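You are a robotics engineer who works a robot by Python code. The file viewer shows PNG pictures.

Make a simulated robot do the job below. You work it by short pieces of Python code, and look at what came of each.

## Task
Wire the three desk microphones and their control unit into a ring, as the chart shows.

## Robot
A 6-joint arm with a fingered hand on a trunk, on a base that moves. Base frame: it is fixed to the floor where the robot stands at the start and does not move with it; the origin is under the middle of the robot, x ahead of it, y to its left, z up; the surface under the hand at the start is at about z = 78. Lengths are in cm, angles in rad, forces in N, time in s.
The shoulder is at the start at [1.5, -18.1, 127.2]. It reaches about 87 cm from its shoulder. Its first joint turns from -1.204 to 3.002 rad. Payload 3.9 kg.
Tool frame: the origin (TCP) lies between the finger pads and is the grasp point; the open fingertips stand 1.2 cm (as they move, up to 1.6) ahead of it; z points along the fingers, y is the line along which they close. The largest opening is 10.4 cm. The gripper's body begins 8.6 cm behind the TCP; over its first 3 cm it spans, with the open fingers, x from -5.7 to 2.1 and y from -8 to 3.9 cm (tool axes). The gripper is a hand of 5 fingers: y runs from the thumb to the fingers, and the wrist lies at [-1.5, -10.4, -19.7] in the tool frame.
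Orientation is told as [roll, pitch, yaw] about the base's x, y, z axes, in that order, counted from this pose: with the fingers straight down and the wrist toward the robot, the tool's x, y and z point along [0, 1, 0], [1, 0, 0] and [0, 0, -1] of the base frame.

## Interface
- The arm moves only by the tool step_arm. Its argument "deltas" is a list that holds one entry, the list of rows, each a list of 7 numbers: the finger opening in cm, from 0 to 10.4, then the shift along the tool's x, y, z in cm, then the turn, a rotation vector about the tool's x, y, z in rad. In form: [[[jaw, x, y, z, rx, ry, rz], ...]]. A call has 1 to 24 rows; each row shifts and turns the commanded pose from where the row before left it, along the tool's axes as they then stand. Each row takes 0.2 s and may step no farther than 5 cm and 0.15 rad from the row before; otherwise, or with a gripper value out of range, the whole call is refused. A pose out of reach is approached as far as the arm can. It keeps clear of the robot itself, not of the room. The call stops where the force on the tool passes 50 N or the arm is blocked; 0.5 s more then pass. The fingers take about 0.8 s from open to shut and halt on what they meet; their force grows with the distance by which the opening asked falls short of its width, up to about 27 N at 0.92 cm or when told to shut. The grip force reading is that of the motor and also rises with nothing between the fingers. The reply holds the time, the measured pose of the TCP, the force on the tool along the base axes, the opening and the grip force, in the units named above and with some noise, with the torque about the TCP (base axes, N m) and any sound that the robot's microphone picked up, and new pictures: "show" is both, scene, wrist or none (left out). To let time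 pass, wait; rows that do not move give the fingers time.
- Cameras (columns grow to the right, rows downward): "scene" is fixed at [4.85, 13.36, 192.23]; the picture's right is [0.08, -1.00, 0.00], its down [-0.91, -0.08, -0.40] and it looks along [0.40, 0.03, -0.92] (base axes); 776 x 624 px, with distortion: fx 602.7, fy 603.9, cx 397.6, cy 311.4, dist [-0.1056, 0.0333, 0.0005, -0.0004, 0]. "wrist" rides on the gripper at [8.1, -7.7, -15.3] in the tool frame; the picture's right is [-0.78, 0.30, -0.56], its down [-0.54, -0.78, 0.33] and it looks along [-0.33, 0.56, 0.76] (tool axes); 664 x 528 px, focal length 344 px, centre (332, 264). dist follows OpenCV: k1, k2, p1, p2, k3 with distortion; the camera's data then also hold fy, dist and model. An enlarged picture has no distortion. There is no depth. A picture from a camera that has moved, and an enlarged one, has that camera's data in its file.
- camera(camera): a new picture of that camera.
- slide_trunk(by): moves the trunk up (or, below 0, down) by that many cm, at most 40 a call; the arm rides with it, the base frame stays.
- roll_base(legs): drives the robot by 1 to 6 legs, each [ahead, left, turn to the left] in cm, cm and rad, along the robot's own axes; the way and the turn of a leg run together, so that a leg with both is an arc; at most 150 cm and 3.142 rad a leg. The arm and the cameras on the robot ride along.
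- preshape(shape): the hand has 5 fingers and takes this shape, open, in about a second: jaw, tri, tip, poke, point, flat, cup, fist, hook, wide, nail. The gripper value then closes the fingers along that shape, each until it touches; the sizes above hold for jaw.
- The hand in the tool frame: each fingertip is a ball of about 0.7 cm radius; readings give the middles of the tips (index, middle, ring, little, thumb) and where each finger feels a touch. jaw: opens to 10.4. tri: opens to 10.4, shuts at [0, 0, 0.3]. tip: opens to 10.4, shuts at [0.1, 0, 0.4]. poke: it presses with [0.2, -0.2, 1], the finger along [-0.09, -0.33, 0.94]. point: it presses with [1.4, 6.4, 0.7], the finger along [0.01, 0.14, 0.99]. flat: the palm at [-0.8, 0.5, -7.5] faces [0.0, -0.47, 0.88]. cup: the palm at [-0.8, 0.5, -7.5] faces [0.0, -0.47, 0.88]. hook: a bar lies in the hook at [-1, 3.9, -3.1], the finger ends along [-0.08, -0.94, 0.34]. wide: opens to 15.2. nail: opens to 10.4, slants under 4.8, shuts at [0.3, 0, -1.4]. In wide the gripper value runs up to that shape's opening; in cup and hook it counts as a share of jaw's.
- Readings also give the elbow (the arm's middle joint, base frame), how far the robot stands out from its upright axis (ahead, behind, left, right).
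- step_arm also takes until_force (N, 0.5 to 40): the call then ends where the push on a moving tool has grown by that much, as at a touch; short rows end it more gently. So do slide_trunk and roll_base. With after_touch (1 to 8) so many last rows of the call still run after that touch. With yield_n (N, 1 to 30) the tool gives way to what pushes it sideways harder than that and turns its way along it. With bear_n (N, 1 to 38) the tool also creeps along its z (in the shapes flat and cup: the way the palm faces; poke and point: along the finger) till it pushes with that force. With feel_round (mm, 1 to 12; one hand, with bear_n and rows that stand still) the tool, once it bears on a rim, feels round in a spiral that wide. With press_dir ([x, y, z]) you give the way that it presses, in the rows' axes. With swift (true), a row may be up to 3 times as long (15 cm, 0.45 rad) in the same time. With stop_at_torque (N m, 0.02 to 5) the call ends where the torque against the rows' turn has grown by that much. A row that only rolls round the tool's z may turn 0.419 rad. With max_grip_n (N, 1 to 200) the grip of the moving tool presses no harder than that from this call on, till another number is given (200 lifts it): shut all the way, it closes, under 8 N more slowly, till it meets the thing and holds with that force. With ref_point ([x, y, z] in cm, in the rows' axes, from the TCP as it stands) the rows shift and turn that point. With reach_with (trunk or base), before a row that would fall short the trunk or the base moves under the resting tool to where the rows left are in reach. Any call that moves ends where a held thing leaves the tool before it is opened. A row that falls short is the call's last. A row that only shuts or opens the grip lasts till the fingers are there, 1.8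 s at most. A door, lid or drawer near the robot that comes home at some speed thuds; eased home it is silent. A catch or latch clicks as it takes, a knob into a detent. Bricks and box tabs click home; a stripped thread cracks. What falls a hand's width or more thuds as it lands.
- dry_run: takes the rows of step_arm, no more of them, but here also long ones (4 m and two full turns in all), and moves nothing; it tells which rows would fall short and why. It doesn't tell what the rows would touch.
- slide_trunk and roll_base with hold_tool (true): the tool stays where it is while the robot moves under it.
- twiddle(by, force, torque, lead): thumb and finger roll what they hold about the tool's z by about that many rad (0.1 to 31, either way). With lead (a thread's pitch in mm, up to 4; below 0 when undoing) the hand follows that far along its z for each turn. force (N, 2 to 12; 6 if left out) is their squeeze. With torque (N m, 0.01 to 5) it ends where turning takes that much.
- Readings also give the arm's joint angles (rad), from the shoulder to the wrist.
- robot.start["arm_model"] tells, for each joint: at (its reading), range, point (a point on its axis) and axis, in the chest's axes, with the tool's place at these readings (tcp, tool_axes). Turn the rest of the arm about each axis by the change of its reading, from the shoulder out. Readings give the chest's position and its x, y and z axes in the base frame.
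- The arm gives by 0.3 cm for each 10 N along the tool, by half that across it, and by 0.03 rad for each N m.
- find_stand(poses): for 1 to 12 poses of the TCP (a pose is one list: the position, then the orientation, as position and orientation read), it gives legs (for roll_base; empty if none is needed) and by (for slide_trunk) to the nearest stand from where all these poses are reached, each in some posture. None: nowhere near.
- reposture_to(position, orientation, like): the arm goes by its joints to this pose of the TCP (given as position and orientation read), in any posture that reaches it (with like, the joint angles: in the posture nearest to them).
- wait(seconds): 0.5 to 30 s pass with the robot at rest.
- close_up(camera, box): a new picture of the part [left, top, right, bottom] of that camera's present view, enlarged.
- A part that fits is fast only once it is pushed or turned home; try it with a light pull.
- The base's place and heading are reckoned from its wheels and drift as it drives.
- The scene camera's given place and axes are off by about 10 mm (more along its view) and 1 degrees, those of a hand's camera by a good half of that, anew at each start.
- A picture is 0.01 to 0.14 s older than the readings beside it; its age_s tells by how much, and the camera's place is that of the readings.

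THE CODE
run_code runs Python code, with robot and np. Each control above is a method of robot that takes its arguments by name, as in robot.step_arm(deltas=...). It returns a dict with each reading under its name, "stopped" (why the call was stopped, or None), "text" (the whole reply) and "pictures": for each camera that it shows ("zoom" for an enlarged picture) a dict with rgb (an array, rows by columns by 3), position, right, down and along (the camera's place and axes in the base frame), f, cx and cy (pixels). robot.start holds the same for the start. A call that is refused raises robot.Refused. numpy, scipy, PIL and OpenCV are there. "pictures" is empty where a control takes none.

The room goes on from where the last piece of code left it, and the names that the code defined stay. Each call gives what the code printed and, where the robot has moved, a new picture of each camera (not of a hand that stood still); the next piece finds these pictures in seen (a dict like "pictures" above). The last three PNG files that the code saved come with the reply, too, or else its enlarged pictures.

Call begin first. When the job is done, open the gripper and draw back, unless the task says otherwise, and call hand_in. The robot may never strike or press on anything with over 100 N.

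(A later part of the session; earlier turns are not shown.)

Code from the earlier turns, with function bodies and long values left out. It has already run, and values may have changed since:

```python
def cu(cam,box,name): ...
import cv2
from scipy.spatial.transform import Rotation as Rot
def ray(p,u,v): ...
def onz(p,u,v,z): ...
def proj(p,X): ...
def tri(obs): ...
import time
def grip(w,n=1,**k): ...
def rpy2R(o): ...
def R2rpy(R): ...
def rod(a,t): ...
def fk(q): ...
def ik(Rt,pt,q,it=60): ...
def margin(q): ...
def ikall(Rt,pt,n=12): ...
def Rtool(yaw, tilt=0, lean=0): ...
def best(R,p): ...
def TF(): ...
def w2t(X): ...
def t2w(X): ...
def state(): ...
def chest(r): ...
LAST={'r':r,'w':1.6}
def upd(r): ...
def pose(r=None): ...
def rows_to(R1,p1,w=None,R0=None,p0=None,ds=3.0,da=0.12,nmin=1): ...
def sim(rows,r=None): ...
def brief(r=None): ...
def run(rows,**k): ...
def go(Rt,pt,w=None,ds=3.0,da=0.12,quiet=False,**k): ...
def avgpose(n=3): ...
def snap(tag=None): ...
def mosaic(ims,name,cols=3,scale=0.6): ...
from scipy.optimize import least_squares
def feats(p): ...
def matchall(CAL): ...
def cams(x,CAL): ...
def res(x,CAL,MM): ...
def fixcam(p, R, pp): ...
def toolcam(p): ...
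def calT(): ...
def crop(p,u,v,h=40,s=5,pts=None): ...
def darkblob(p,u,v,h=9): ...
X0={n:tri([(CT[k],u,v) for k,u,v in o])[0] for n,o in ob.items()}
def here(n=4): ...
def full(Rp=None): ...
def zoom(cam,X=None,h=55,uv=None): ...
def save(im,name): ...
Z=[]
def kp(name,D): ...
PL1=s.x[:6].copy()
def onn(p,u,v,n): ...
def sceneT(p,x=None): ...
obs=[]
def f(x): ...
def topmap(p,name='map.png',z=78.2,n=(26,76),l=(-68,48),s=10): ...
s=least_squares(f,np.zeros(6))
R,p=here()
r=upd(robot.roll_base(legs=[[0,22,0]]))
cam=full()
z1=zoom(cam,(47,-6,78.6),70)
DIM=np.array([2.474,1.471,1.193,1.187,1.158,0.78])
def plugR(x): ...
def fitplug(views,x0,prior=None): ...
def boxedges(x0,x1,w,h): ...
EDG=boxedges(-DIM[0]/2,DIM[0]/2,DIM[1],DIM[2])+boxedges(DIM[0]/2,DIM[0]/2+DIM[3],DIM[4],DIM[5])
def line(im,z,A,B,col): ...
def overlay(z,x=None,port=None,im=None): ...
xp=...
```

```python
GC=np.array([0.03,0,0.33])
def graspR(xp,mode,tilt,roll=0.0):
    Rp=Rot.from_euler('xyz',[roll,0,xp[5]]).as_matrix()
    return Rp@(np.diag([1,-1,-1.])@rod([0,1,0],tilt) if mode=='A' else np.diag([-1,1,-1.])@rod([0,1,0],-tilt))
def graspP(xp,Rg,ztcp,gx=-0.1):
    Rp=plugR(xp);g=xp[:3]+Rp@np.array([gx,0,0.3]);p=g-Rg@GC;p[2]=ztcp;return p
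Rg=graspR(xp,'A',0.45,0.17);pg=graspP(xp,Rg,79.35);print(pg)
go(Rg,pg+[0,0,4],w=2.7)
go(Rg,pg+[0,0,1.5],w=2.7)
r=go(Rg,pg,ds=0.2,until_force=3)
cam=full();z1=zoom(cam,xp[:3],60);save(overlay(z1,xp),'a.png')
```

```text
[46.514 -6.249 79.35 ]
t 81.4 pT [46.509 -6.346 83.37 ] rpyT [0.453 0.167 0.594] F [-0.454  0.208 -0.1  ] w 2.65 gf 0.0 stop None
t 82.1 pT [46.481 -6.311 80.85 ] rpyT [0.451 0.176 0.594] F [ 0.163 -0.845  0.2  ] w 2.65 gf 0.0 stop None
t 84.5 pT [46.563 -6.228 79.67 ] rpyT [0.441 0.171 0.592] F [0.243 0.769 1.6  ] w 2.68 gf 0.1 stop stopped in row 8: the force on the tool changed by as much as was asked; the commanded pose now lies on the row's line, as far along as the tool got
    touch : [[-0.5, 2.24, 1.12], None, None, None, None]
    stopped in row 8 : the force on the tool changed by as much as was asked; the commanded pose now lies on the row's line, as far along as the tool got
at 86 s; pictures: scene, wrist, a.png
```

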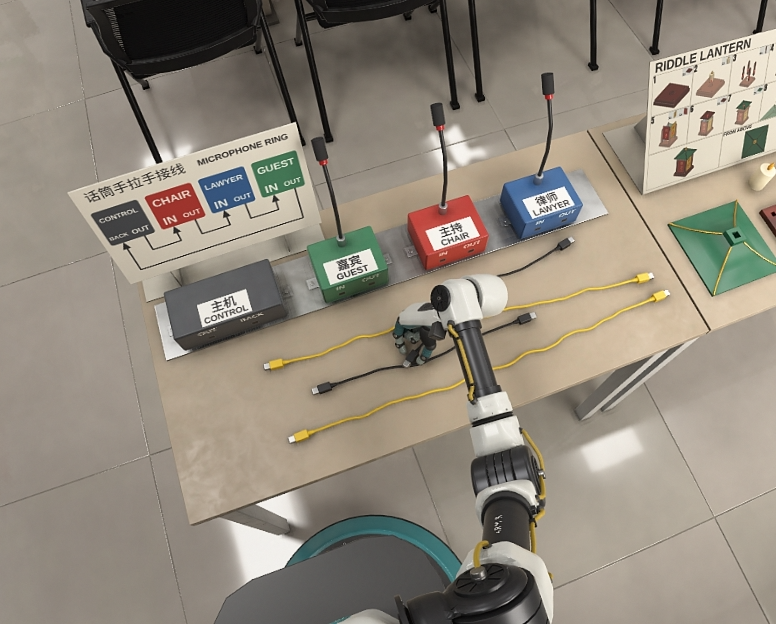

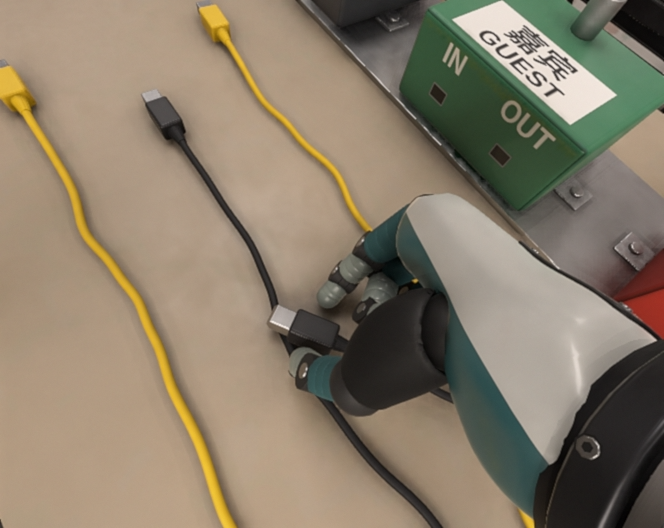

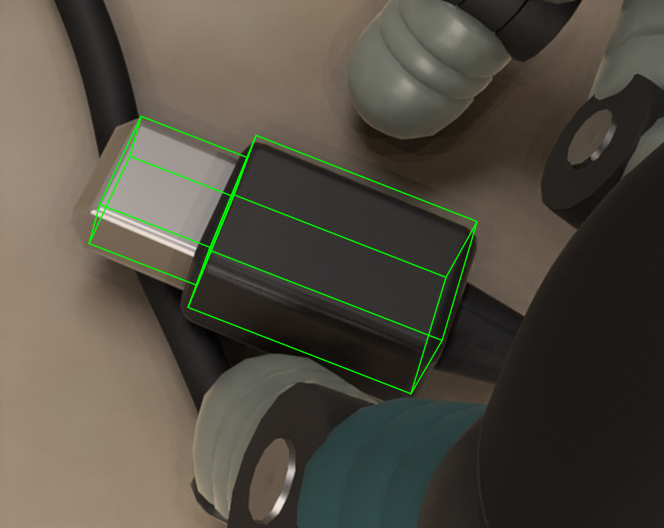

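```python
r=run([[0,0,0,0,0,0,0]]*2,max_grip_n=15);brief();print(r['fingertips'])
cam=full();z1=zoom(cam,xp[:3],60);save(z1,'a.png')
R,p=pose();r=go(TF().T@R,w2t(p)+[0,0,2.5],ds=0.6);print(r['fingertips'])
cam=full();z2=zoom(cam,uv=(310,330),h=60);save(z2,'b.png')
```

```text
t 88.2 pT [46.54  -6.206 79.62 ] rpyT [0.441 0.172 0.592] F [0.177 0.073 0.23 ] w 1.26 gf 15.1 stop None
    touch : [[0.08, 0.83, 0.28], None, None, None, [0.09, -0.83, 0.29]]
[[0.1, 1.2, 0.46], [-0.81, -0.35, -5.49], [-2.49, -0.73, -6.29], [-3.6, -0.72, -6.9], [0.01, -1.35, 0.33]]
t 91.6 pT [46.583 -6.303 82.09 ] rpyT [0.441 0.172 0.592] F [-0.049  0.133 -0.5  ] w 1.26 gf 14.5 stop None
    touch : [[0.05, 0.8, 0.33], None, None, None, [0.01, -0.87, 0.31]]
[[0.1, 1.2, 0.46], [-0.78, -0.25, -5.92], [-2.5, -0.44, -6.66], [-3.78, -0.54, -7.17], [0.01, -1.35, 0.33]]
at 94 s; pictures: scene, wrist, a.png, b.png
```

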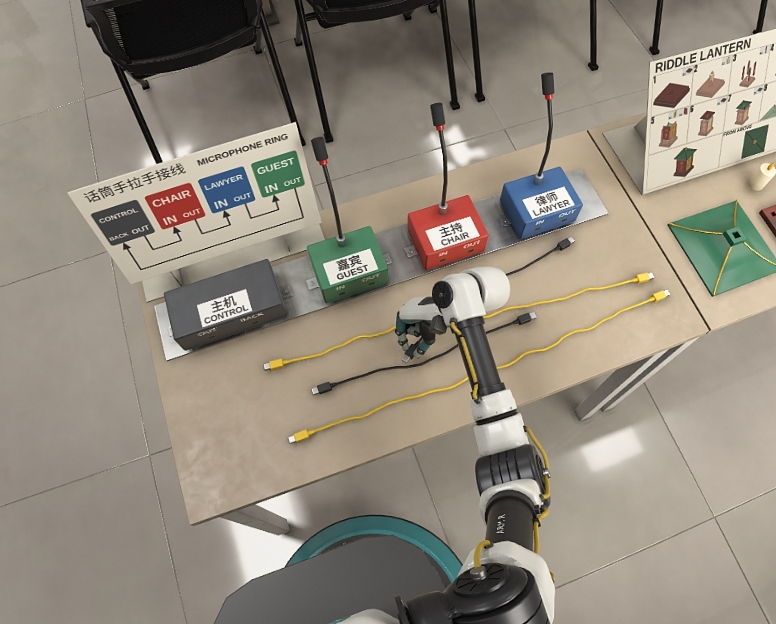

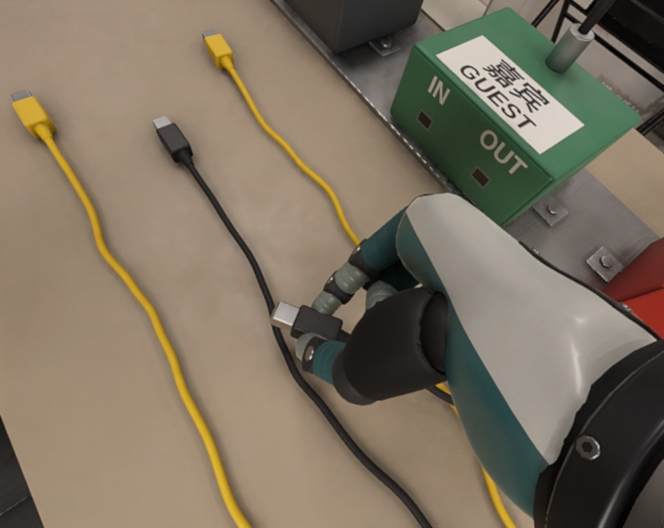

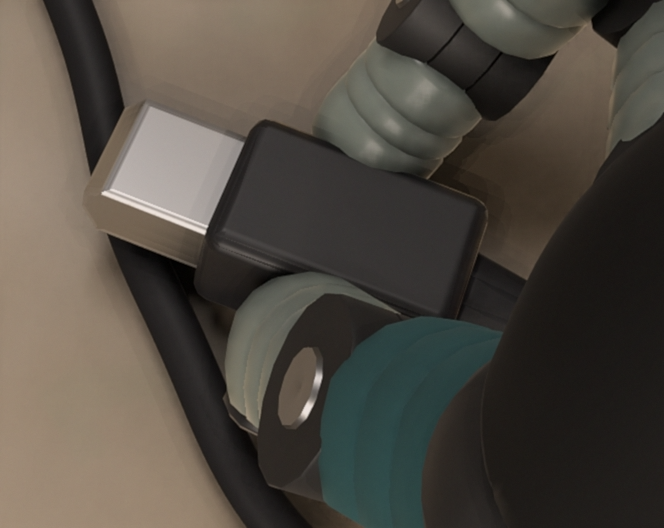

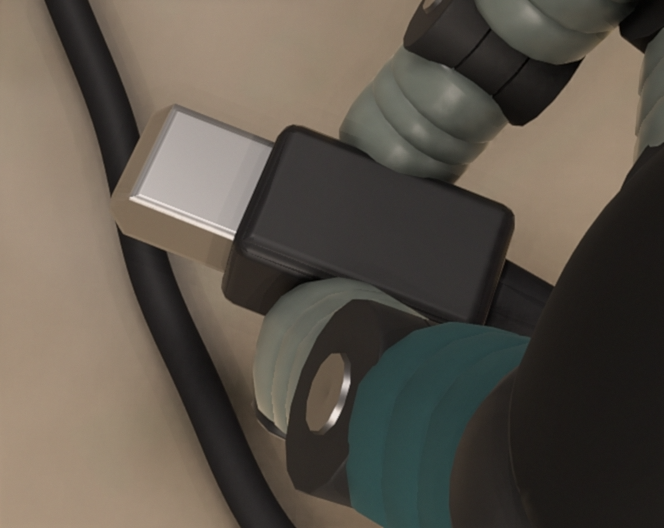

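```python
from scipy.ndimage import map_coordinates, gaussian_filter
def toolT(z): return TF().T@z['R'],w2t(z['p'])
def inhand(z,x):
    R,p=toolT(z);return R.T@plugR(x),R.T@(x[:3]-p)
def plugfrom(z,H):
    R,p=toolT(z);return np.r_[p+R@H[1],Rot.from_matrix(R@H[0]).as_euler('xyz')]
def Hnom(mode,tilt):
    G=(np.diag([1,-1,-1.])@rod([0,1,0],tilt) if mode=='A' else np.diag([-1,1,-1.])@rod([0,1,0],-tilt))
    return G.T, GC-G.T@np.array([-0.1,0,0.3])
def Hx(H0,d): return H0[0]@Rot.from_euler('xyz',d[3:6]).as_matrix(),H0[1]+H0[0]@d[:3]
def fithand(z,a,H0,ysd=0.04):
    tc=toolcam(z)
    def f(d):
        R,p=Hx(H0,d);e=[]
        for n,uv in a.items(): e+=list(proj(tc,p+R@kp(n,DIM))-uv)
        return np.r_[np.array(e)/2,p[1]/ysd,d[3:]/0.3]
    s=least_squares(f,np.zeros(6),loss='soft_l1');sd=np.sqrt(np.diag(np.linalg.inv(s.jac.T@s.jac)))
    print('inhand d',s.x,'sd',sd,'maxres',round(2*np.abs(s.fun).max(),1));return Hx(H0,s.x)
H0=Hnom('A',0.45)
H=fithand(z2,dict(mtfr=(175,105),mtfl=(131,198),mufl=(124,232),btfr=(294,126),btfl=(241,240),bufl=(223,295),btkr=(514,211)),H0)
print(H,plugfrom(z2,H))
save(overlay(z2,plugfrom(z2,H)),'a.png')
```

```text
inhand d [-0.063 -0.039 -0.069  0.115 -0.021 -0.004] sd [0.013 0.043 0.097 0.031 0.021 0.011] maxres 3.1
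(array([[ 0.91 ,  0.051,  0.412],
       [ 0.004, -0.993,  0.115],
       [ 0.416, -0.103, -0.904]]), array([-0.098,  0.039,  0.678])) [46.456 -6.146 81.448  0.287 -0.012  2.157]
at 94 s; pictures: a.png
```

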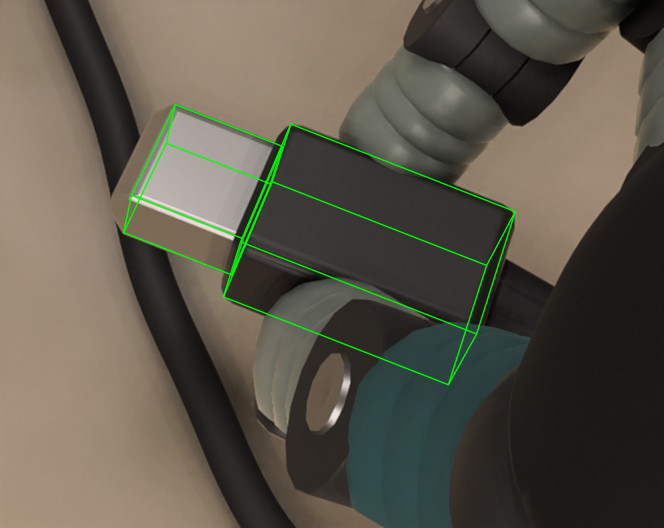

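```python
SH=np.array([2.6,1.6,1.3,0.15,1.2,1.2,0.8,0.2,0.2]) # L,W,H,r, l(shank),w,h, chamfer len, chamfer inset
def model_edges(S):
    L,W,H,r,l,w,h,cl,ci=S;E=[];a=np.array([L/2-r,W/2-r,H/2-r]);I=np.eye(3)
    for k in range(3):
        i,j=[m for m in range(3) if m!=k]
        for si in(-1,1):
            for sj in(-1,1):
                c=si*a[i]*I[i]+sj*a[j]*I[j];E.append((c-a[k]*I[k],c+a[k]*I[k],si*I[i],sj*I[j],r,'b'))
    x0=L/2;x1=L/2+l;x2=x1+cl;nz=lambda v:np.array(v,float)/np.linalg.norm(v)
    for sy in(-1,1):
        for sz in(-1,1):
            E.append((np.array([x0,sy*w/2,sz*h/2]),np.array([x1,sy*w/2,sz*h/2]),sy*I[1],sz*I[2],0,'m'))
    for s in(-1,1):
        nzs=nz([ci,0,s*cl]);nys=nz([ci,s*cl,0])
        E.append((np.array([x1,-w/2,s*h/2]),np.array([x1,w/2,s*h/2]),s*I[2],nzs,0,'m'))
        E.append((np.array([x1,s*w/2,-h/2]),np.array([x1,s*w/2,h/2]),s*I[1],nys,0,'m'))
        E.append((np.array([x2,-w/2+ci,s*(h/2-ci)]),np.array([x2,w/2-ci,s*(h/2-ci)]),I[0],nzs,0,'c'))
        E.append((np.array([x2,s*(w/2-ci),-h/2+ci]),np.array([x2,s*(w/2-ci),h/2-ci]),I[0],nys,0,'c'))
    return E
def hitbox(o,P,lo,hi):
    d=P-o;t1=(lo-o)/d;t2=(hi-o)/d;tn=np.minimum(t1,t2).max();tf=np.maximum(t1,t2).min();return tn<tf and tn<0.999
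def epoint(e,t,o):
    A,B,n1,n2,r,k=e;P=A+(B-A)*t;d=(B-A)/np.linalg.norm(B-A);n=np.cross(d,P-o);n/=np.linalg.norm(n)
    if n@(n1+n2)<0:n=-n
    return P+r*n,d
def samples(z,R,p,S):
    o=R.T@(z['position']-p);out=[];L,W,H,r,l,w,h,cl,ci=S
    for i,e in enumerate(model_edges(S)):
        A,B,n1,n2,rr,k=e;v=(o-A)/np.linalg.norm(o-A);f1,f2=v@n1,v@n2
        sil=f1*f2<0;inner=(f1>0.1 and f2>0.1 and k=='m' and (n1[2]>0.9 or n2[2]>0.9))
        if not(sil or inner):continue
        m=max(3,int(np.linalg.norm(B-A)/0.1))
        for t in np.linspace(0.08,0.92,m):
            P,_=epoint(e,t,o)
            if k!='b' and hitbox(o,P,-np.array([L,W,H])/2-0.03,np.array([L,W,H])/2+0.03):continue
            if k=='b' and hitbox(o,P,np.array([L/2,-w/2,-h/2])-0.03,np.array([L/2+l+cl,w/2,h/2])+0.03):continue
            if k=='b' and hitbox(o,P,np.array([-L/2-1.2,-.5,-.5]),np.array([-L/2,.5,.5])):continue
            out.append((i,t))
    return out
def sproj(z,R,p,S,sm):
    o=R.T@(z['position']-p);E=model_edges(S);PD=[epoint(E[i],t,o) for i,t in sm]
    P=np.array([a for a,b in PD]);D=np.array([b for a,b in PD])
    uv=proj(z,p+P@R.T);d=proj(z,p+(P+0.05*D)@R.T)-uv;d/=np.linalg.norm(d,axis=1,keepdims=True)
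    return uv,np.c_[-d[:,1],d[:,0]]
def search(z,uv,nr,rng_):
    if 'sm' not in z: z['sm']=gaussian_filter(np.sqrt(z['rgb'].astype(float))*16,(0.9,0.9,0))
    s=np.arange(-rng_-1,rng_+1.01,0.5);out=[];wt=[];tg=np.c_[nr[:,1],-nr[:,0]]
    prof=0
    for k in(-3,-1.5,0,1.5,3):
        Q=uv[:,None]+nr[:,None]*s[None,:,None]+tg[:,None]*k-0.5
        prof=prof+np.stack([map_coordinates(z['sm'][...,c],[Q[...,1],Q[...,0]],order=1,mode='nearest') for c in range(3)],-1)/5
    g=np.linalg.norm(prof[:,4:]-prof[:,:-4],axis=2);ss=s[2:-2];gw=g*np.exp(-0.5*(ss/rng_)**2)
    k=gw.argmax(1);gm=g[np.arange(len(k)),k];ok=(k>0)&(k<len(ss)-1)&(gm>5)
    return uv+nr*ss[k][:,None],ok*np.minimum(1,gm/20)
def inmask(z,uv):
    m=(uv[:,0]>4)&(uv[:,1]>4)&(uv[:,0]<z['rgb'].shape[1]-4)&(uv[:,1]<z['rgb'].shape[0]-4)
    for poly in z.get('excl',[]):
        m&=np.array([cv2.pointPolygonTest(np.array(poly,np.float32),(float(a),float(b)),False)<0 for a,b in uv])
    return m
def edgefit(views,posefn,x0,prior,shapefn=None,rngs=(9,6,4,3)):
    x=np.array(x0,float);shapefn=shapefn or (lambda x:SH)
    for rg in rngs:
        D=[]
        for k,z in enumerate(views):
            R,p=posefn(x,k);sm=samples(z,R,p,shapefn(x));uv,nr=sproj(z,R,p,shapefn(x),sm);tg,w=search(z,uv,nr,rg);D.append((sm,tg,w*inmask(z,uv)))
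        def f(x):
            e=[]
            for k,z in enumerate(views):
                R,p=posefn(x,k);uv,nr=sproj(z,R,p,shapefn(x),D[k][0]);r_=((uv-D[k][1])*nr).sum(1)
                c=max(1.0,rg/3);e.append(D[k][2]*np.sign(r_)*c*np.sqrt(np.log1p((r_/c)**2))/1.5)
            return np.r_[np.concatenate(e),prior(x)]
        s=least_squares(f,x,max_nfev=15);x=s.x
    sd=np.sqrt(np.diag(np.linalg.pinv(s.jac.T@s.jac)));return x,sd,D
def drawfit(z,R,p,D=None,S=None,im=None):
    S=SH if S is None else S;im=z['rgb'].copy() if im is None else im;sm=samples(z,R,p,S);uv,nr=sproj(z,R,p,S,sm)
    for a in uv: cv2.circle(im,tuple(np.round((a-0.5)*16).astype(int).tolist()),20,(0,255,0),-1,cv2.LINE_AA,4)
    return im
t0=time.time()
pf=lambda x,k:(plugR(x),x[:3]+x[6+3*k:9+3*k])
x,sd,D=edgefit(Z,pf,np.r_[PL1,np.zeros(9),SH],lambda x:np.r_[x[6:15]/0.04,(x[15:]-SH)/0.1],lambda x:x[15:])
print(x[:6],x[6:15],'\n',x[15:],sd[15:],time.time()-t0)
for k,nm in enumerate('abc'): save(drawfit(Z[k],*pf(x,k),S=x[15:]),nm+'.png')
```

```text
[ 58.448 -46.     78.503   0.01    0.009  -1.373] [ 0.001  0.03  -0.017  0.005 -0.021  0.02  -0.006 -0.009 -0.003] 
 [2.617 1.617 1.427 0.24  1.131 1.193 0.784 0.179 0.221] [0.019 0.015 0.026 0.027 0.01  0.01  0.016 0.034 0.082] 35.82046413421631
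at 94 s; pictures: a.png, b.png, c.png
```

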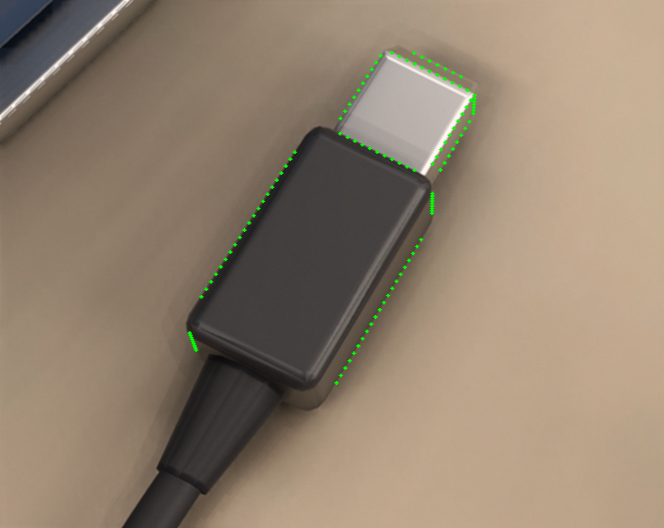

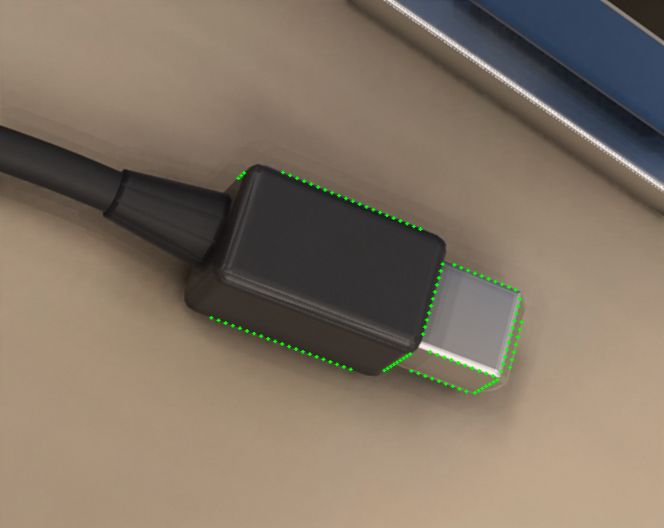

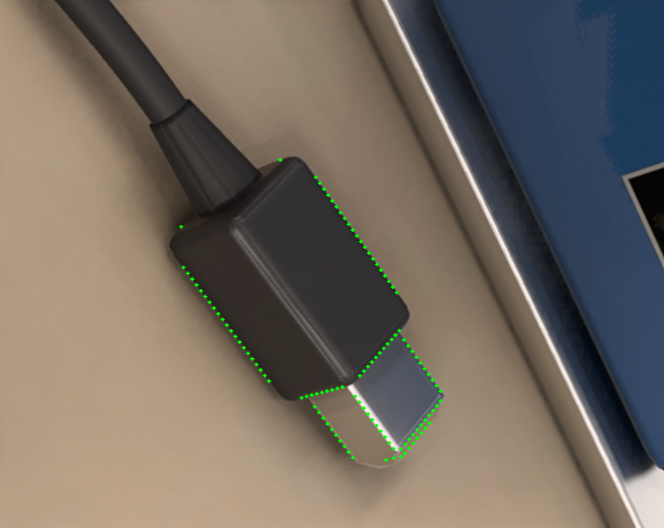

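```python
SH=x[15:].copy();SH[7:]=0.22
THUMB=(np.array([(245,320),(295,270),(385,274),(440,310),(525,325),(555,265),(664,130),(900,130),(900,800),(240,800)],float)-[z2['cx'],z2['cy']])/z2['f']
def handfit(z,H0,Hstart=None,ysd=0.04,name='a.png',rngs=(9,6,4,3)):
    tc=toolcam(z);tc['excl']=[(THUMB*z['f']+[z['cx'],z['cy']]).tolist()]
    d0=np.zeros(6) if Hstart is None else np.r_[H0[0].T@(Hstart[1]-H0[1]),Rot.from_matrix(H0[0].T@Hstart[0]).as_euler('xyz')]
    d,sd,D=edgefit([tc],lambda d,k:Hx(H0,d),d0,lambda d:np.r_[Hx(H0,d)[1][1]/ysd,d[3:]/0.3],rngs=rngs)
    Hn=Hx(H0,d);print('inhand d',d,'sd',sd,'tip',Hn[1]+Hn[0][:,0]*2.65)
    if name: save(drawfit(tc,*Hn),name)
    return Hn
H=handfit(z2,H0,H);print(H)
```

```text
inhand d [-0.065 -0.027 -0.058  0.062  0.007 -0.018] sd [0.005 0.018 0.036 0.009 0.013 0.006] tip [2.283 0.074 1.838]
(array([[ 0.897,  0.043,  0.44 ],
       [ 0.018, -0.998,  0.062],
       [ 0.442, -0.048, -0.896]]), array([-0.094,  0.027,  0.668]))
at 94 s; pictures: a.png
```

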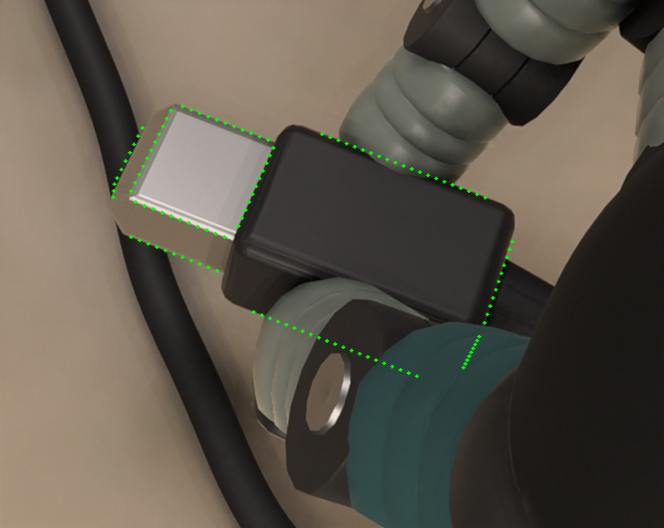

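```python
def toolfor(H,pos,yaw,pitch=0,roll=0):
    Rp=Rot.from_euler('xyz',[roll,pitch,yaw]).as_matrix();R=Rp@H[0].T;return R,np.array(pos,float)-R@H[1]
def carry(H,wps,ds=1.5,da=0.08,dry=False):
    R0,p0=pose();rows=[]
    for wp in wps:
        R,p=toolfor(H,wp[:3],*wp[3:]);R=TF()@R;p=t2w(p);rows+=rows_to(R,p,None,R0,p0,ds,da);R0,p0=R,p
    s=sim(rows);print('sim',s,len(rows))
    if dry: return
    if not s[0] or s[1]<0.04 or s[2]>0.7: raise RuntimeError('plan')
    r=run(rows);brief(r);return r
def smap(name='map.png',**k):
    topmap(sceneT(robot.camera(camera='scene')['pictures']['scene']),name,**k)
r=run([[0,0,0,0,0,0,0]],max_grip_n=24)
carry(H,[(39,0,83,2.1),(34,-8,84,1.6),(34,-20,84,0.8),(42,-26,84,0.1),(54,-25.6,83,0)],dry=True)
carry(H,[(39,0.5,83,2.1)])
smap()
```

```text
sim (False, 0.0, 0.36, array([-1.15,  2.57,  0.  ,  1.59,  0.67, -0.79,  3.  ])) 43
sim (True, 0.43, 0.09, array([-0.04,  0.52,  0.  ,  1.93,  1.17, -1.28, -0.24])) 7
t 97.1 pT [38.95   0.201 83.63 ] rpyT [ 0.462 -0.061  0.546] F [-0.705 -0.337  0.3  ] w 1.07 gf 24.1 stop None
    touch : [[0.09, 0.85, 0.33], None, None, None, [-0.04, -0.75, 0.35]]
at 97 s; pictures: scene, wrist, map.png
```

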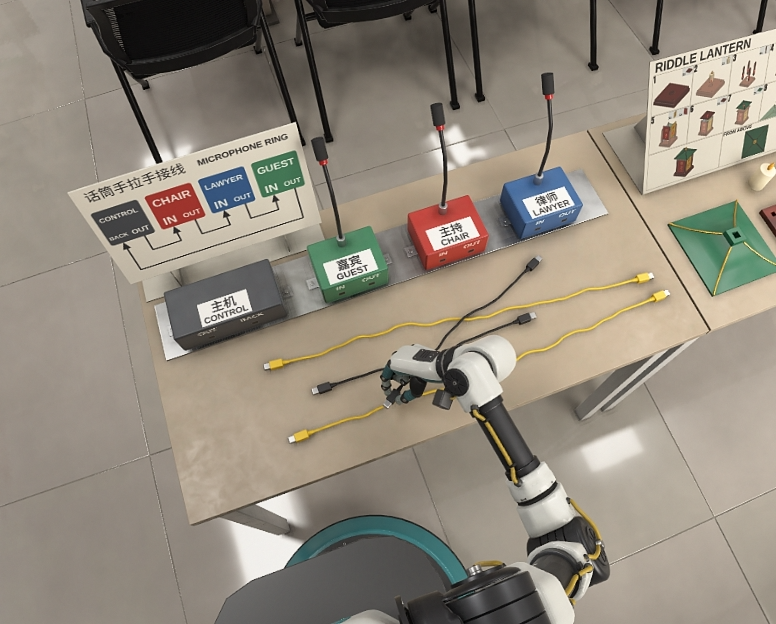

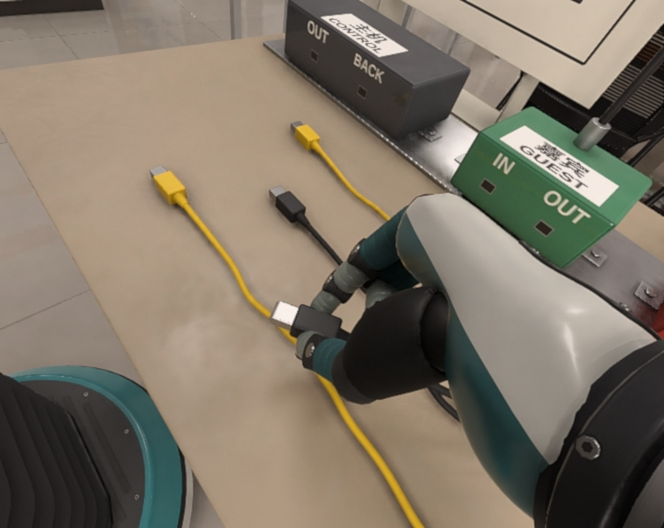

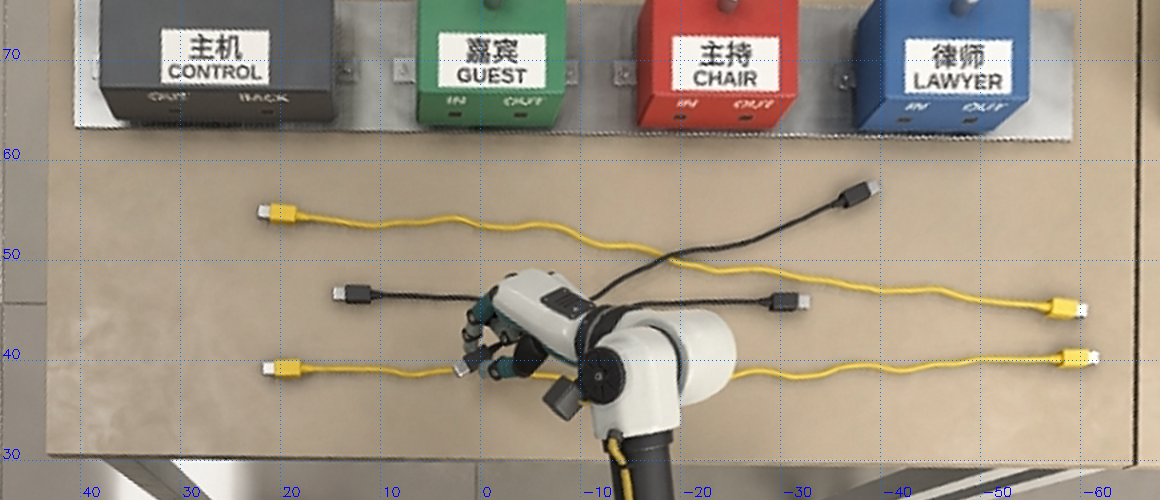

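```python
for path in [[(37,3.5,83,2.1),(40,-6,84,1.6),(42,-18,84,0.8),(45,-25,84,0.1),(54,-25.6,83,0)],
             [(37,3.5,83,2.1),(39,-6,83,1.3),(39,-16,83,0.5),(43,-25,83,0.),(54,-25.6,83,0)],
             [(37,3.5,83,2.1),(42,-6,83,1.3),(44,-16,83,0.5),(47,-25,83,0.),(54,-25.6,83,0),(61.5,-25.6,81.3,0)]]:
    for k in range(1,len(path)+1): carry(H,path[:k],dry=True)
    print()
```

```text
sim (True, 0.48, 0.04, array([-0.1 ,  0.44,  0.  ,  2.03,  1.06, -1.31, -0.2 ])) 3
sim (True, 0.46, 0.09, array([-0.26,  0.7 ,  0.  ,  2.05,  0.91, -0.87,  0.31])) 10
sim (True, 0.46, 0.1, array([-0.33,  0.68,  0.  ,  1.96,  0.14, -0.83,  1.33])) 21
sim (True, 0.46, 0.1, array([-0.03,  0.43,  0.  ,  1.73, -0.29, -1.24,  1.74])) 30
sim (True, 0.46, 0.1, array([ 0.32,  0.29,  0.  ,  1.3 , -0.45, -1.17,  1.75])) 37

sim (True, 0.48, 0.04, array([-0.1 ,  0.44,  0.  ,  2.03,  1.06, -1.31, -0.2 ])) 3
sim (True, 0.39, 0.09, array([-0.35,  0.53,  0.  ,  2.12,  0.48, -0.85,  0.66])) 14
sim (True, 0.39, 0.1, array([-0.34,  0.41,  0.  ,  2.02, -0.22, -1.03,  1.52])) 24
sim (True, 0.39, 0.1, array([-0.06,  0.4 ,  0.  ,  1.73, -0.36, -1.29,  1.84])) 31
sim (True, 0.39, 0.1, array([ 0.32,  0.29,  0.  ,  1.3 , -0.45, -1.17,  1.75])) 39

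sim (True, 0.48, 0.04, array([-0.1 ,  0.44,  0.  ,  2.03,  1.06, -1.31, -0.2 ])) 3
sim (True, 0.45, 0.08, array([-0.23,  0.47,  0.  ,  2.04,  0.5 , -0.92,  0.59])) 14
sim (True, 0.45, 0.09, array([-0.16,  0.34,  0.  ,  1.9 , -0.21, -1.06,  1.41])) 24
sim (True, 0.45, 0.09, array([ 0.08,  0.35,  0.  ,  1.59, -0.39, -1.26,  1.78])) 31
sim (True, 0.45, 0.09, array([ 0.32,  0.29,  0.  ,  1.3 , -0.45, -1.17,  1.75])) 36
sim (True, 0.45, 0.1, array([ 0.62,  0.22,  0.  ,  0.79, -0.58, -0.96,  1.84])) 42
at 97 s; pictures: none, as the robot has not moved
```

```python
carry(H,[(37.5,3,83,2.1),(39,-6,83,1.3),(39,-16,83,0.5),(43,-25,83,0.),(54,-25.6,82.5,0)])
cam=full();z2=zoom(cam,uv=(305,325),h=55);H=handfit(z2,H0,H)
zp=zoom(cam,X0['chOUT'],40);save(overlay(zp,port=X0['chOUT']),'b.png')
smap()
```

```text
sim (True, 0.4, 0.1, array([ 0.32,  0.28,  0.  ,  1.28, -0.45, -1.16,  1.76])) 38
t 106.4 pT [ 53.848 -25.51   83.31 ] rpyT [ 0.456 -0.059 -1.549] F [ 0.727 -0.333 -0.3  ] w 1.06 gf 23.7 stop None
    touch : [[0.14, 0.83, 0.38], None, None, None, [0.1, -0.79, 0.28]]
inhand d [-0.005 -0.05  -0.063  0.078  0.06  -0.033] sd [0.008 0.028 0.059 0.008 0.011 0.006] tip [2.27  0.136 1.991]
at 112 s; pictures: scene, wrist, a.png, b.png, map.png
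```

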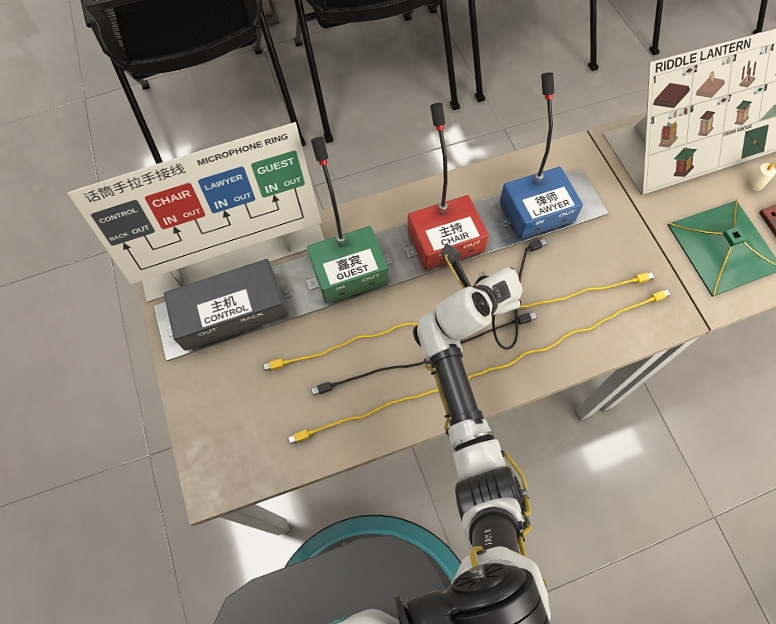

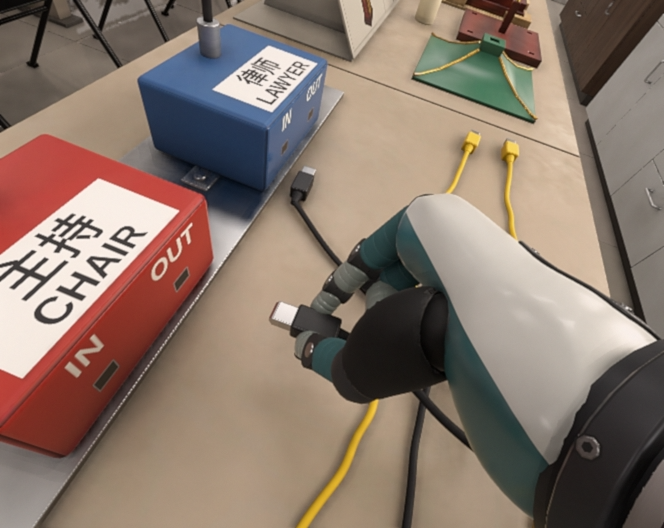

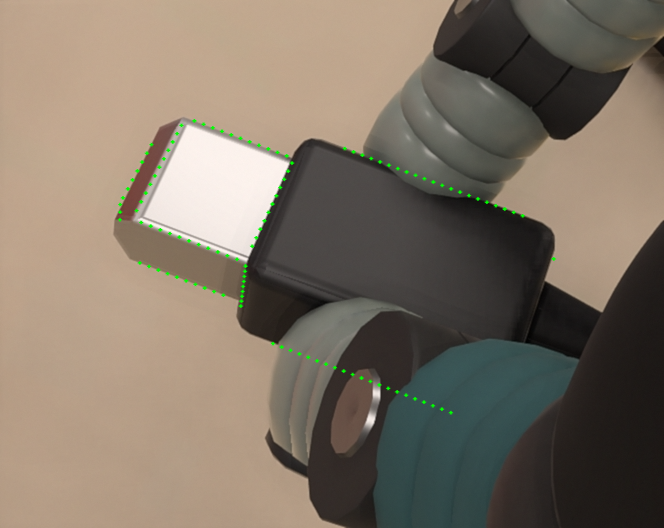

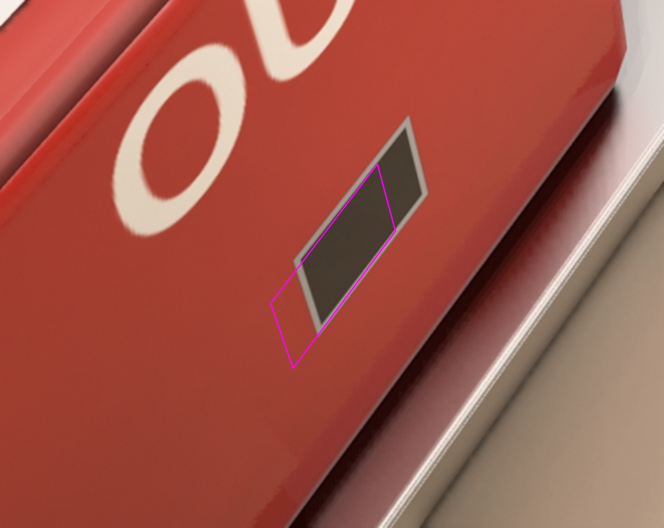

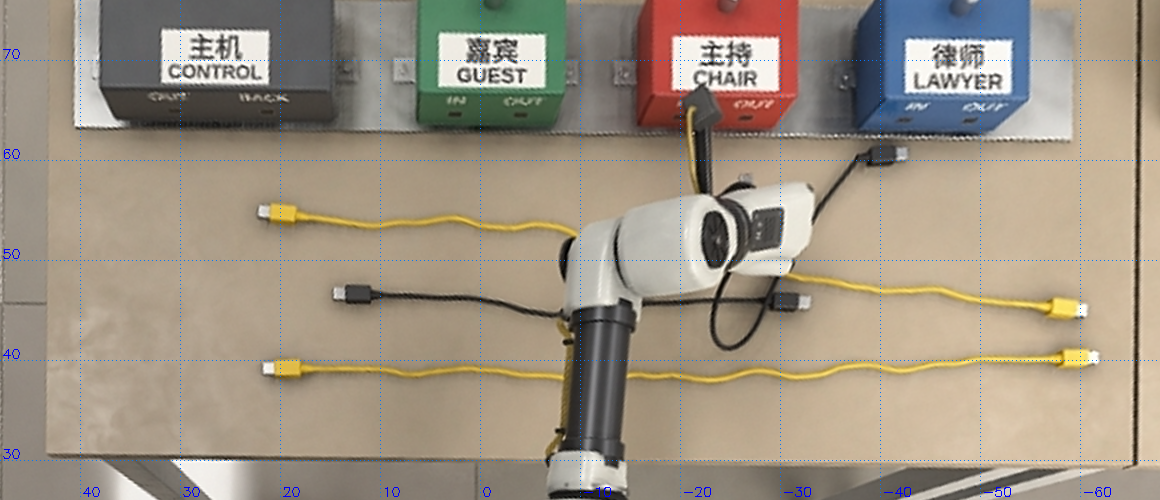

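```python
FACE=[-0.008]
def portpts(X,yaw=None,w=1.38,h=0.98):
    yaw=FACE[0] if yaw is None else yaw
    ey=np.array([-np.sin(yaw),np.cos(yaw),0]);ez=np.array([0,0,1.]);P=[];D=[]
    for s in(-1,1):
        for t in np.linspace(-.42,.42,12):P.append(X+ey*w*t+ez*s*h/2);D.append(ey)
        for t in np.linspace(-.38,.38,8):P.append(X+ez*h*t+ey*s*w/2);D.append(ez)
    return np.array(P),np.array(D)
def portobs(z,X,rg=150):
    g=z['rgb'].astype(np.float32).min(2);g=cv2.GaussianBlur(g,(0,0),1.0)
    rid=np.minimum(g-cv2.morphologyEx(g,cv2.MORPH_OPEN,np.ones((13,13),np.uint8)),60)
    P,D=portpts(np.array(X,float));uv=proj(z,P);rb=cv2.GaussianBlur(rid,(0,0),1.5)
    sh=np.arange(-rg,rg+1,1.5);SX,SY=np.meshgrid(sh,sh);sc=0
    for a in uv: sc=sc+map_coordinates(rb,[SY+a[1]-.5,SX+a[0]-.5],order=1)
    k=np.unravel_index(sc.argmax(),sc.shape);uv2=uv+[SX[k],SY[k]]
    d=proj(z,P+0.05*D)-uv;d/=np.linalg.norm(d,axis=1,keepdims=True);nr=np.c_[-d[:,1],d[:,0]]
    s=np.arange(-7,7.01,0.5);Q=uv2[:,None]+nr[:,None]*s[None,:,None]-0.5
    pr=map_coordinates(rid,[Q[...,1],Q[...,0]],order=1);mx=pr.max(1);w=np.clip(pr-0.5*mx[:,None],0,None)
    off=(w*s).sum(1)/(w.sum(1)+1e-6);ok=mx>0.4*np.median(mx)
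    return (z,uv2+nr*off[:,None],nr,ok*1.0)
def portfit(obs,X,psd=(1,1,0.3),last=0.04,show=None):
    X=np.array(X,float);n=len(obs)
    def f(x):
        e=[]
        for k,(z,tg,nr,w) in enumerate(obs):
            P,_=portpts(x[:3]+x[3+3*k:6+3*k]);e.append(w*((proj(z,P)-tg)*nr).sum(1)/1.5)
        return np.r_[np.concatenate(e),(x[:3]-X)/psd,x[3:]/last]
    s=least_squares(f,np.r_[X,np.zeros(3*n)],loss='soft_l1');sd=np.sqrt(np.diag(np.linalg.inv(s.jac.T@s.jac)))
    print('port',s.x[:3],'sd',sd[:3],'view offs',s.x[3:].round(2),'res',np.abs(s.fun[:40*n]).mean().round(2))
    return s.x[:3],s.x[:3]+s.x[-3:]
PO=[portobs(zp,X0['chOUT'])];Xc,_=portfit(PO,X0['chOUT'])
for wp in [(54,-31,83,0.0),(56,-22,82.5,0.0),(58.5,-26,81.5,-0.008)]:
    carry(H,[wp]);cam=full();zp=zoom(cam,Xc,40);PO.append(portobs(zp,Xc));Xc,Xl=portfit(PO,X0['chOUT'])
z2=zoom(cam,uv=(290,320),h=55);H=handfit(z2,H0,H,name=None);xp=plugfrom(z2,H);print(xp,'tip',xp[:3]+plugR(xp)[:,0]*2.65)
save(overlay(z2,port=Xl,im=drawfit(z2,plugR(xp),xp[:3])),'a.png')
```

```text
port [ 62.898 -26.021  81.226] sd [0.058 0.059 0.096] view offs [ 0. -0. -0.] res 0.19
sim (True, 0.72, 0.03, array([ 0.31,  0.4 ,  0.  ,  1.23, -0.36, -1.03,  1.78])) 4
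t 116.1 pT [ 53.565 -31.068  83.5  ] rpyT [ 0.507 -0.081 -1.543] F [ 0.364 -0.167 -0.6  ] w 1.06 gf 24.1 stop None
    touch : [[0.17, 0.76, 0.44], None, None, None, [0.1, -0.88, 0.34]]
port [ 62.939 -26.085  81.116] sd [0.038 0.037 0.058] view offs [ 0.01  0.02  0.01 -0.   -0.02 -0.02] res 0.26
sim (True, 0.6, 0.03, array([ 0.34,  0.2 ,  0.  ,  1.26, -0.57, -1.11,  1.81])) 7
t 121.4 pT [ 55.672 -21.627  83.13 ] rpyT [ 0.507 -0.085 -1.535] F [-0.273  0.125 -0.3  ] w 1.08 gf 24.3 stop None
    touch : [[0.08, 0.84, 0.32], None, None, None, [0.19, -0.8, 0.23]]
port [ 62.948 -26.063  81.105] sd [0.033 0.04  0.054] view offs [-0.   -0.01  0.02 -0.01 -0.04 -0.01  0.01  0.07 -0.01] res 0.26
sim (True, 0.62, 0.06, array([ 0.45,  0.26,  0.  ,  1.03, -0.54, -0.99,  1.83])) 4
t 124.7 pT [ 58.201 -26.021  81.94 ] rpyT [ 0.505 -0.079 -1.544] F [0.655 0.47  0.5  ] w 1.03 gf 24.1 stop None
    touch : [[0.11, 0.9, 0.31], None, None, None, [0.05, -0.76, 0.35]]
port [ 62.963 -26.04   81.091] sd [0.031 0.044 0.049] view offs [-0.02 -0.03  0.03 -0.02 -0.07 -0.01  0.    0.03 -0.01  0.04  0.06 -0.01] res 0.25
inhand d [-0.076 -0.033 -0.102  0.208  0.111  0.03 ] sd [0.007 0.029 0.061 0.01  0.011 0.006] tip [ 2.12  -0.046  2.112]
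[ 58.462 -26.042  81.286   0.125   0.056   0.053] tip [ 61.104 -25.901  81.137]
at 129 s; pictures: scene, wrist, a.png
```

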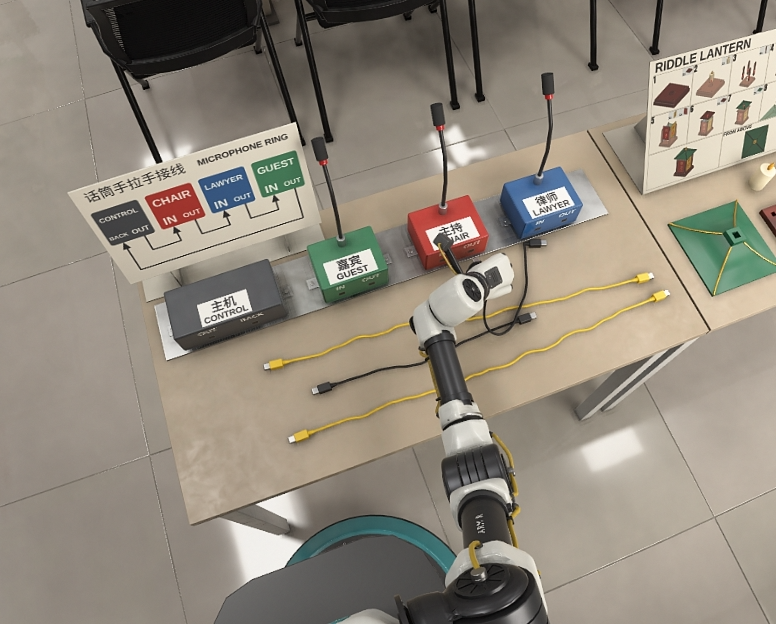

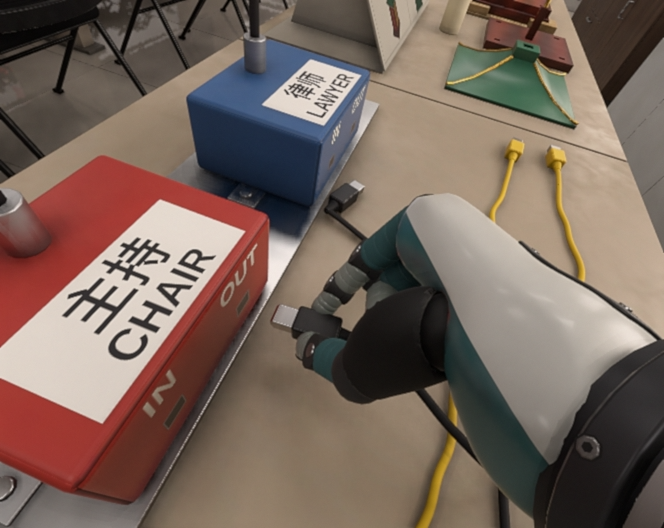

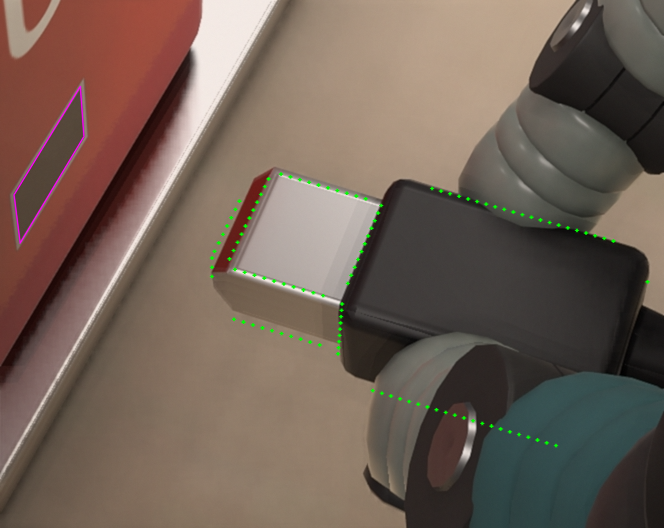

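```python
Hm=fithand(z2,dict(mtfr=(275,169),mtfl=(230,271),mufl=(231,311),btfr=(398,181),btkr=(648,254),btfl=(349,302),bufl=(343,368)),H0)
print(plugfrom(z2,Hm))
H=handfit(z2,H0,Hm,name=None,rngs=(4,3));xp=plugfrom(z2,H);print(xp,'tip',xp[:3]+plugR(xp)[:,0]*2.65)
def big(im,box,s=2):
    return cv2.resize(im[box[1]:box[3],box[0]:box[2]],None,fx=s,fy=s,interpolation=cv2.INTER_CUBIC)
save(big(drawfit(z2,plugR(xp),xp[:3]),(180,130,664,450)),'a.png')
save(big(z2['rgb'],(180,130,664,450)),'b.png')
```

```text
inhand d [-0.084 -0.083 -0.147  0.137  0.094  0.031] sd [0.012 0.048 0.107 0.043 0.022 0.011] maxres 4.4
[ 58.457 -26.095  81.245   0.054   0.04    0.055]
inhand d [-0.072 -0.075 -0.152  0.114  0.121  0.005] sd [0.007 0.028 0.061 0.01  0.013 0.007] tip [2.089 0.062 2.18 ]
[ 58.47  -26.087  81.24    0.032   0.064   0.027] tip [ 61.113 -26.015  81.071]
at 129 s; pictures: a.png, b.png
```

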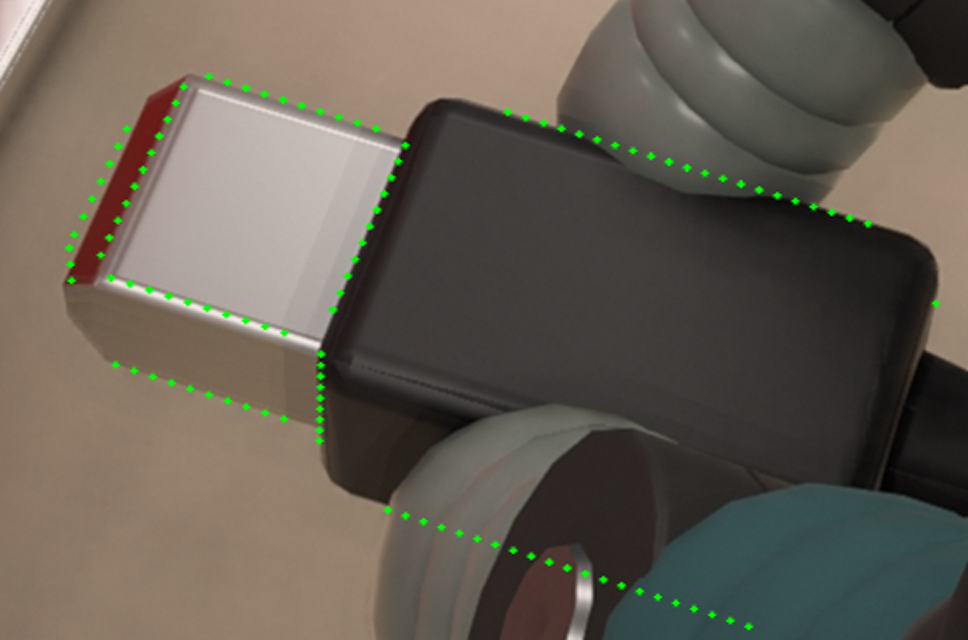

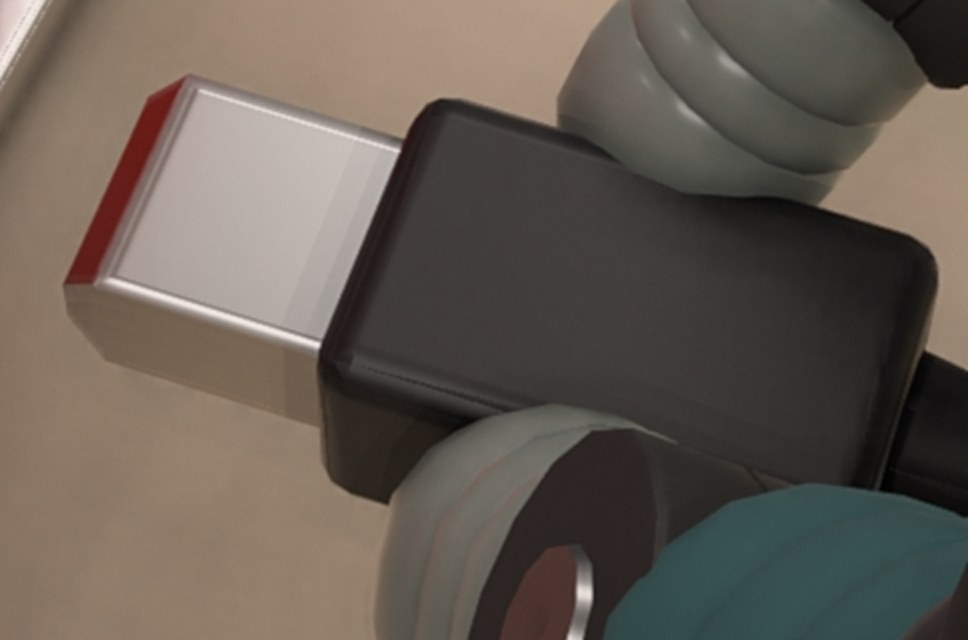

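```python
HIST=[z2]
TIPX=2.65
def aim(H,Xport,gap,dl=0,dz=0,pitch=0):
    yaw=FACE[0];Rp=Rot.from_euler('xyz',[0,pitch,yaw]).as_matrix();ex=np.array([np.cos(yaw),np.sin(yaw),0])
    pos=np.array(Xport)-ex*gap-Rp[:,0]*TIPX+[0,dl,dz];return (*pos,yaw,pitch)
def look(H,Xport,rngs=(6,4,3),uv=(300,322),port=True):
    cam=full();z=zoom(cam,uv=uv,h=55);HIST.append(z)
    Hn=handfit(z,H0,H,name=None,rngs=rngs);xp=plugfrom(z,Hn);tip=xp[:3]+plugR(xp)[:,0]*TIPX
    Xl=np.array(Xport)
    if port:
        o=portobs(z,Xport,40);Xl=portfit([o],Xport,psd=(0.06,0.08,0.04),last=0.001)[0]
    print('plug',xp,'tip-port',tip-Xl)
    save(big(overlay(z,port=Xl,im=drawfit(z,plugR(xp),xp[:3])),(0,0,664,528),1.6),'a.png');return Hn,z,tip-Xl
carry(H,[aim(H,Xc,0.6)],ds=0.5,da=0.03)
H,z,err=look(H,Xc)
```

```text
sim (True, 0.64, 0.05, array([ 0.47,  0.24,  0.  ,  0.94, -0.66, -0.92,  1.98])) 3
t 132.5 pT [ 59.38  -25.682  81.96 ] rpyT [ 0.573 -0.104 -1.584] F [ 0.307  0.189 -0.5  ] w 1.04 gf 23.8 stop None
    touch : [[0.05, 0.8, 0.23], None, None, None, [0.04, -0.8, 0.31]]
inhand d [-0.056 -0.053 -0.109  0.069  0.148 -0.015] sd [0.006 0.026 0.056 0.01  0.009 0.005] tip [2.082 0.093 2.208]
port [ 63.03  -26.014  81.096] sd [0.012 0.023 0.038] view offs [0. 0. 0.] res 0.3
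plug [ 59.704 -25.848  81.31   -0.033   0.023  -0.031] tip-port [-0.678  0.086  0.153]
at 136 s; pictures: scene, wrist, a.png
```

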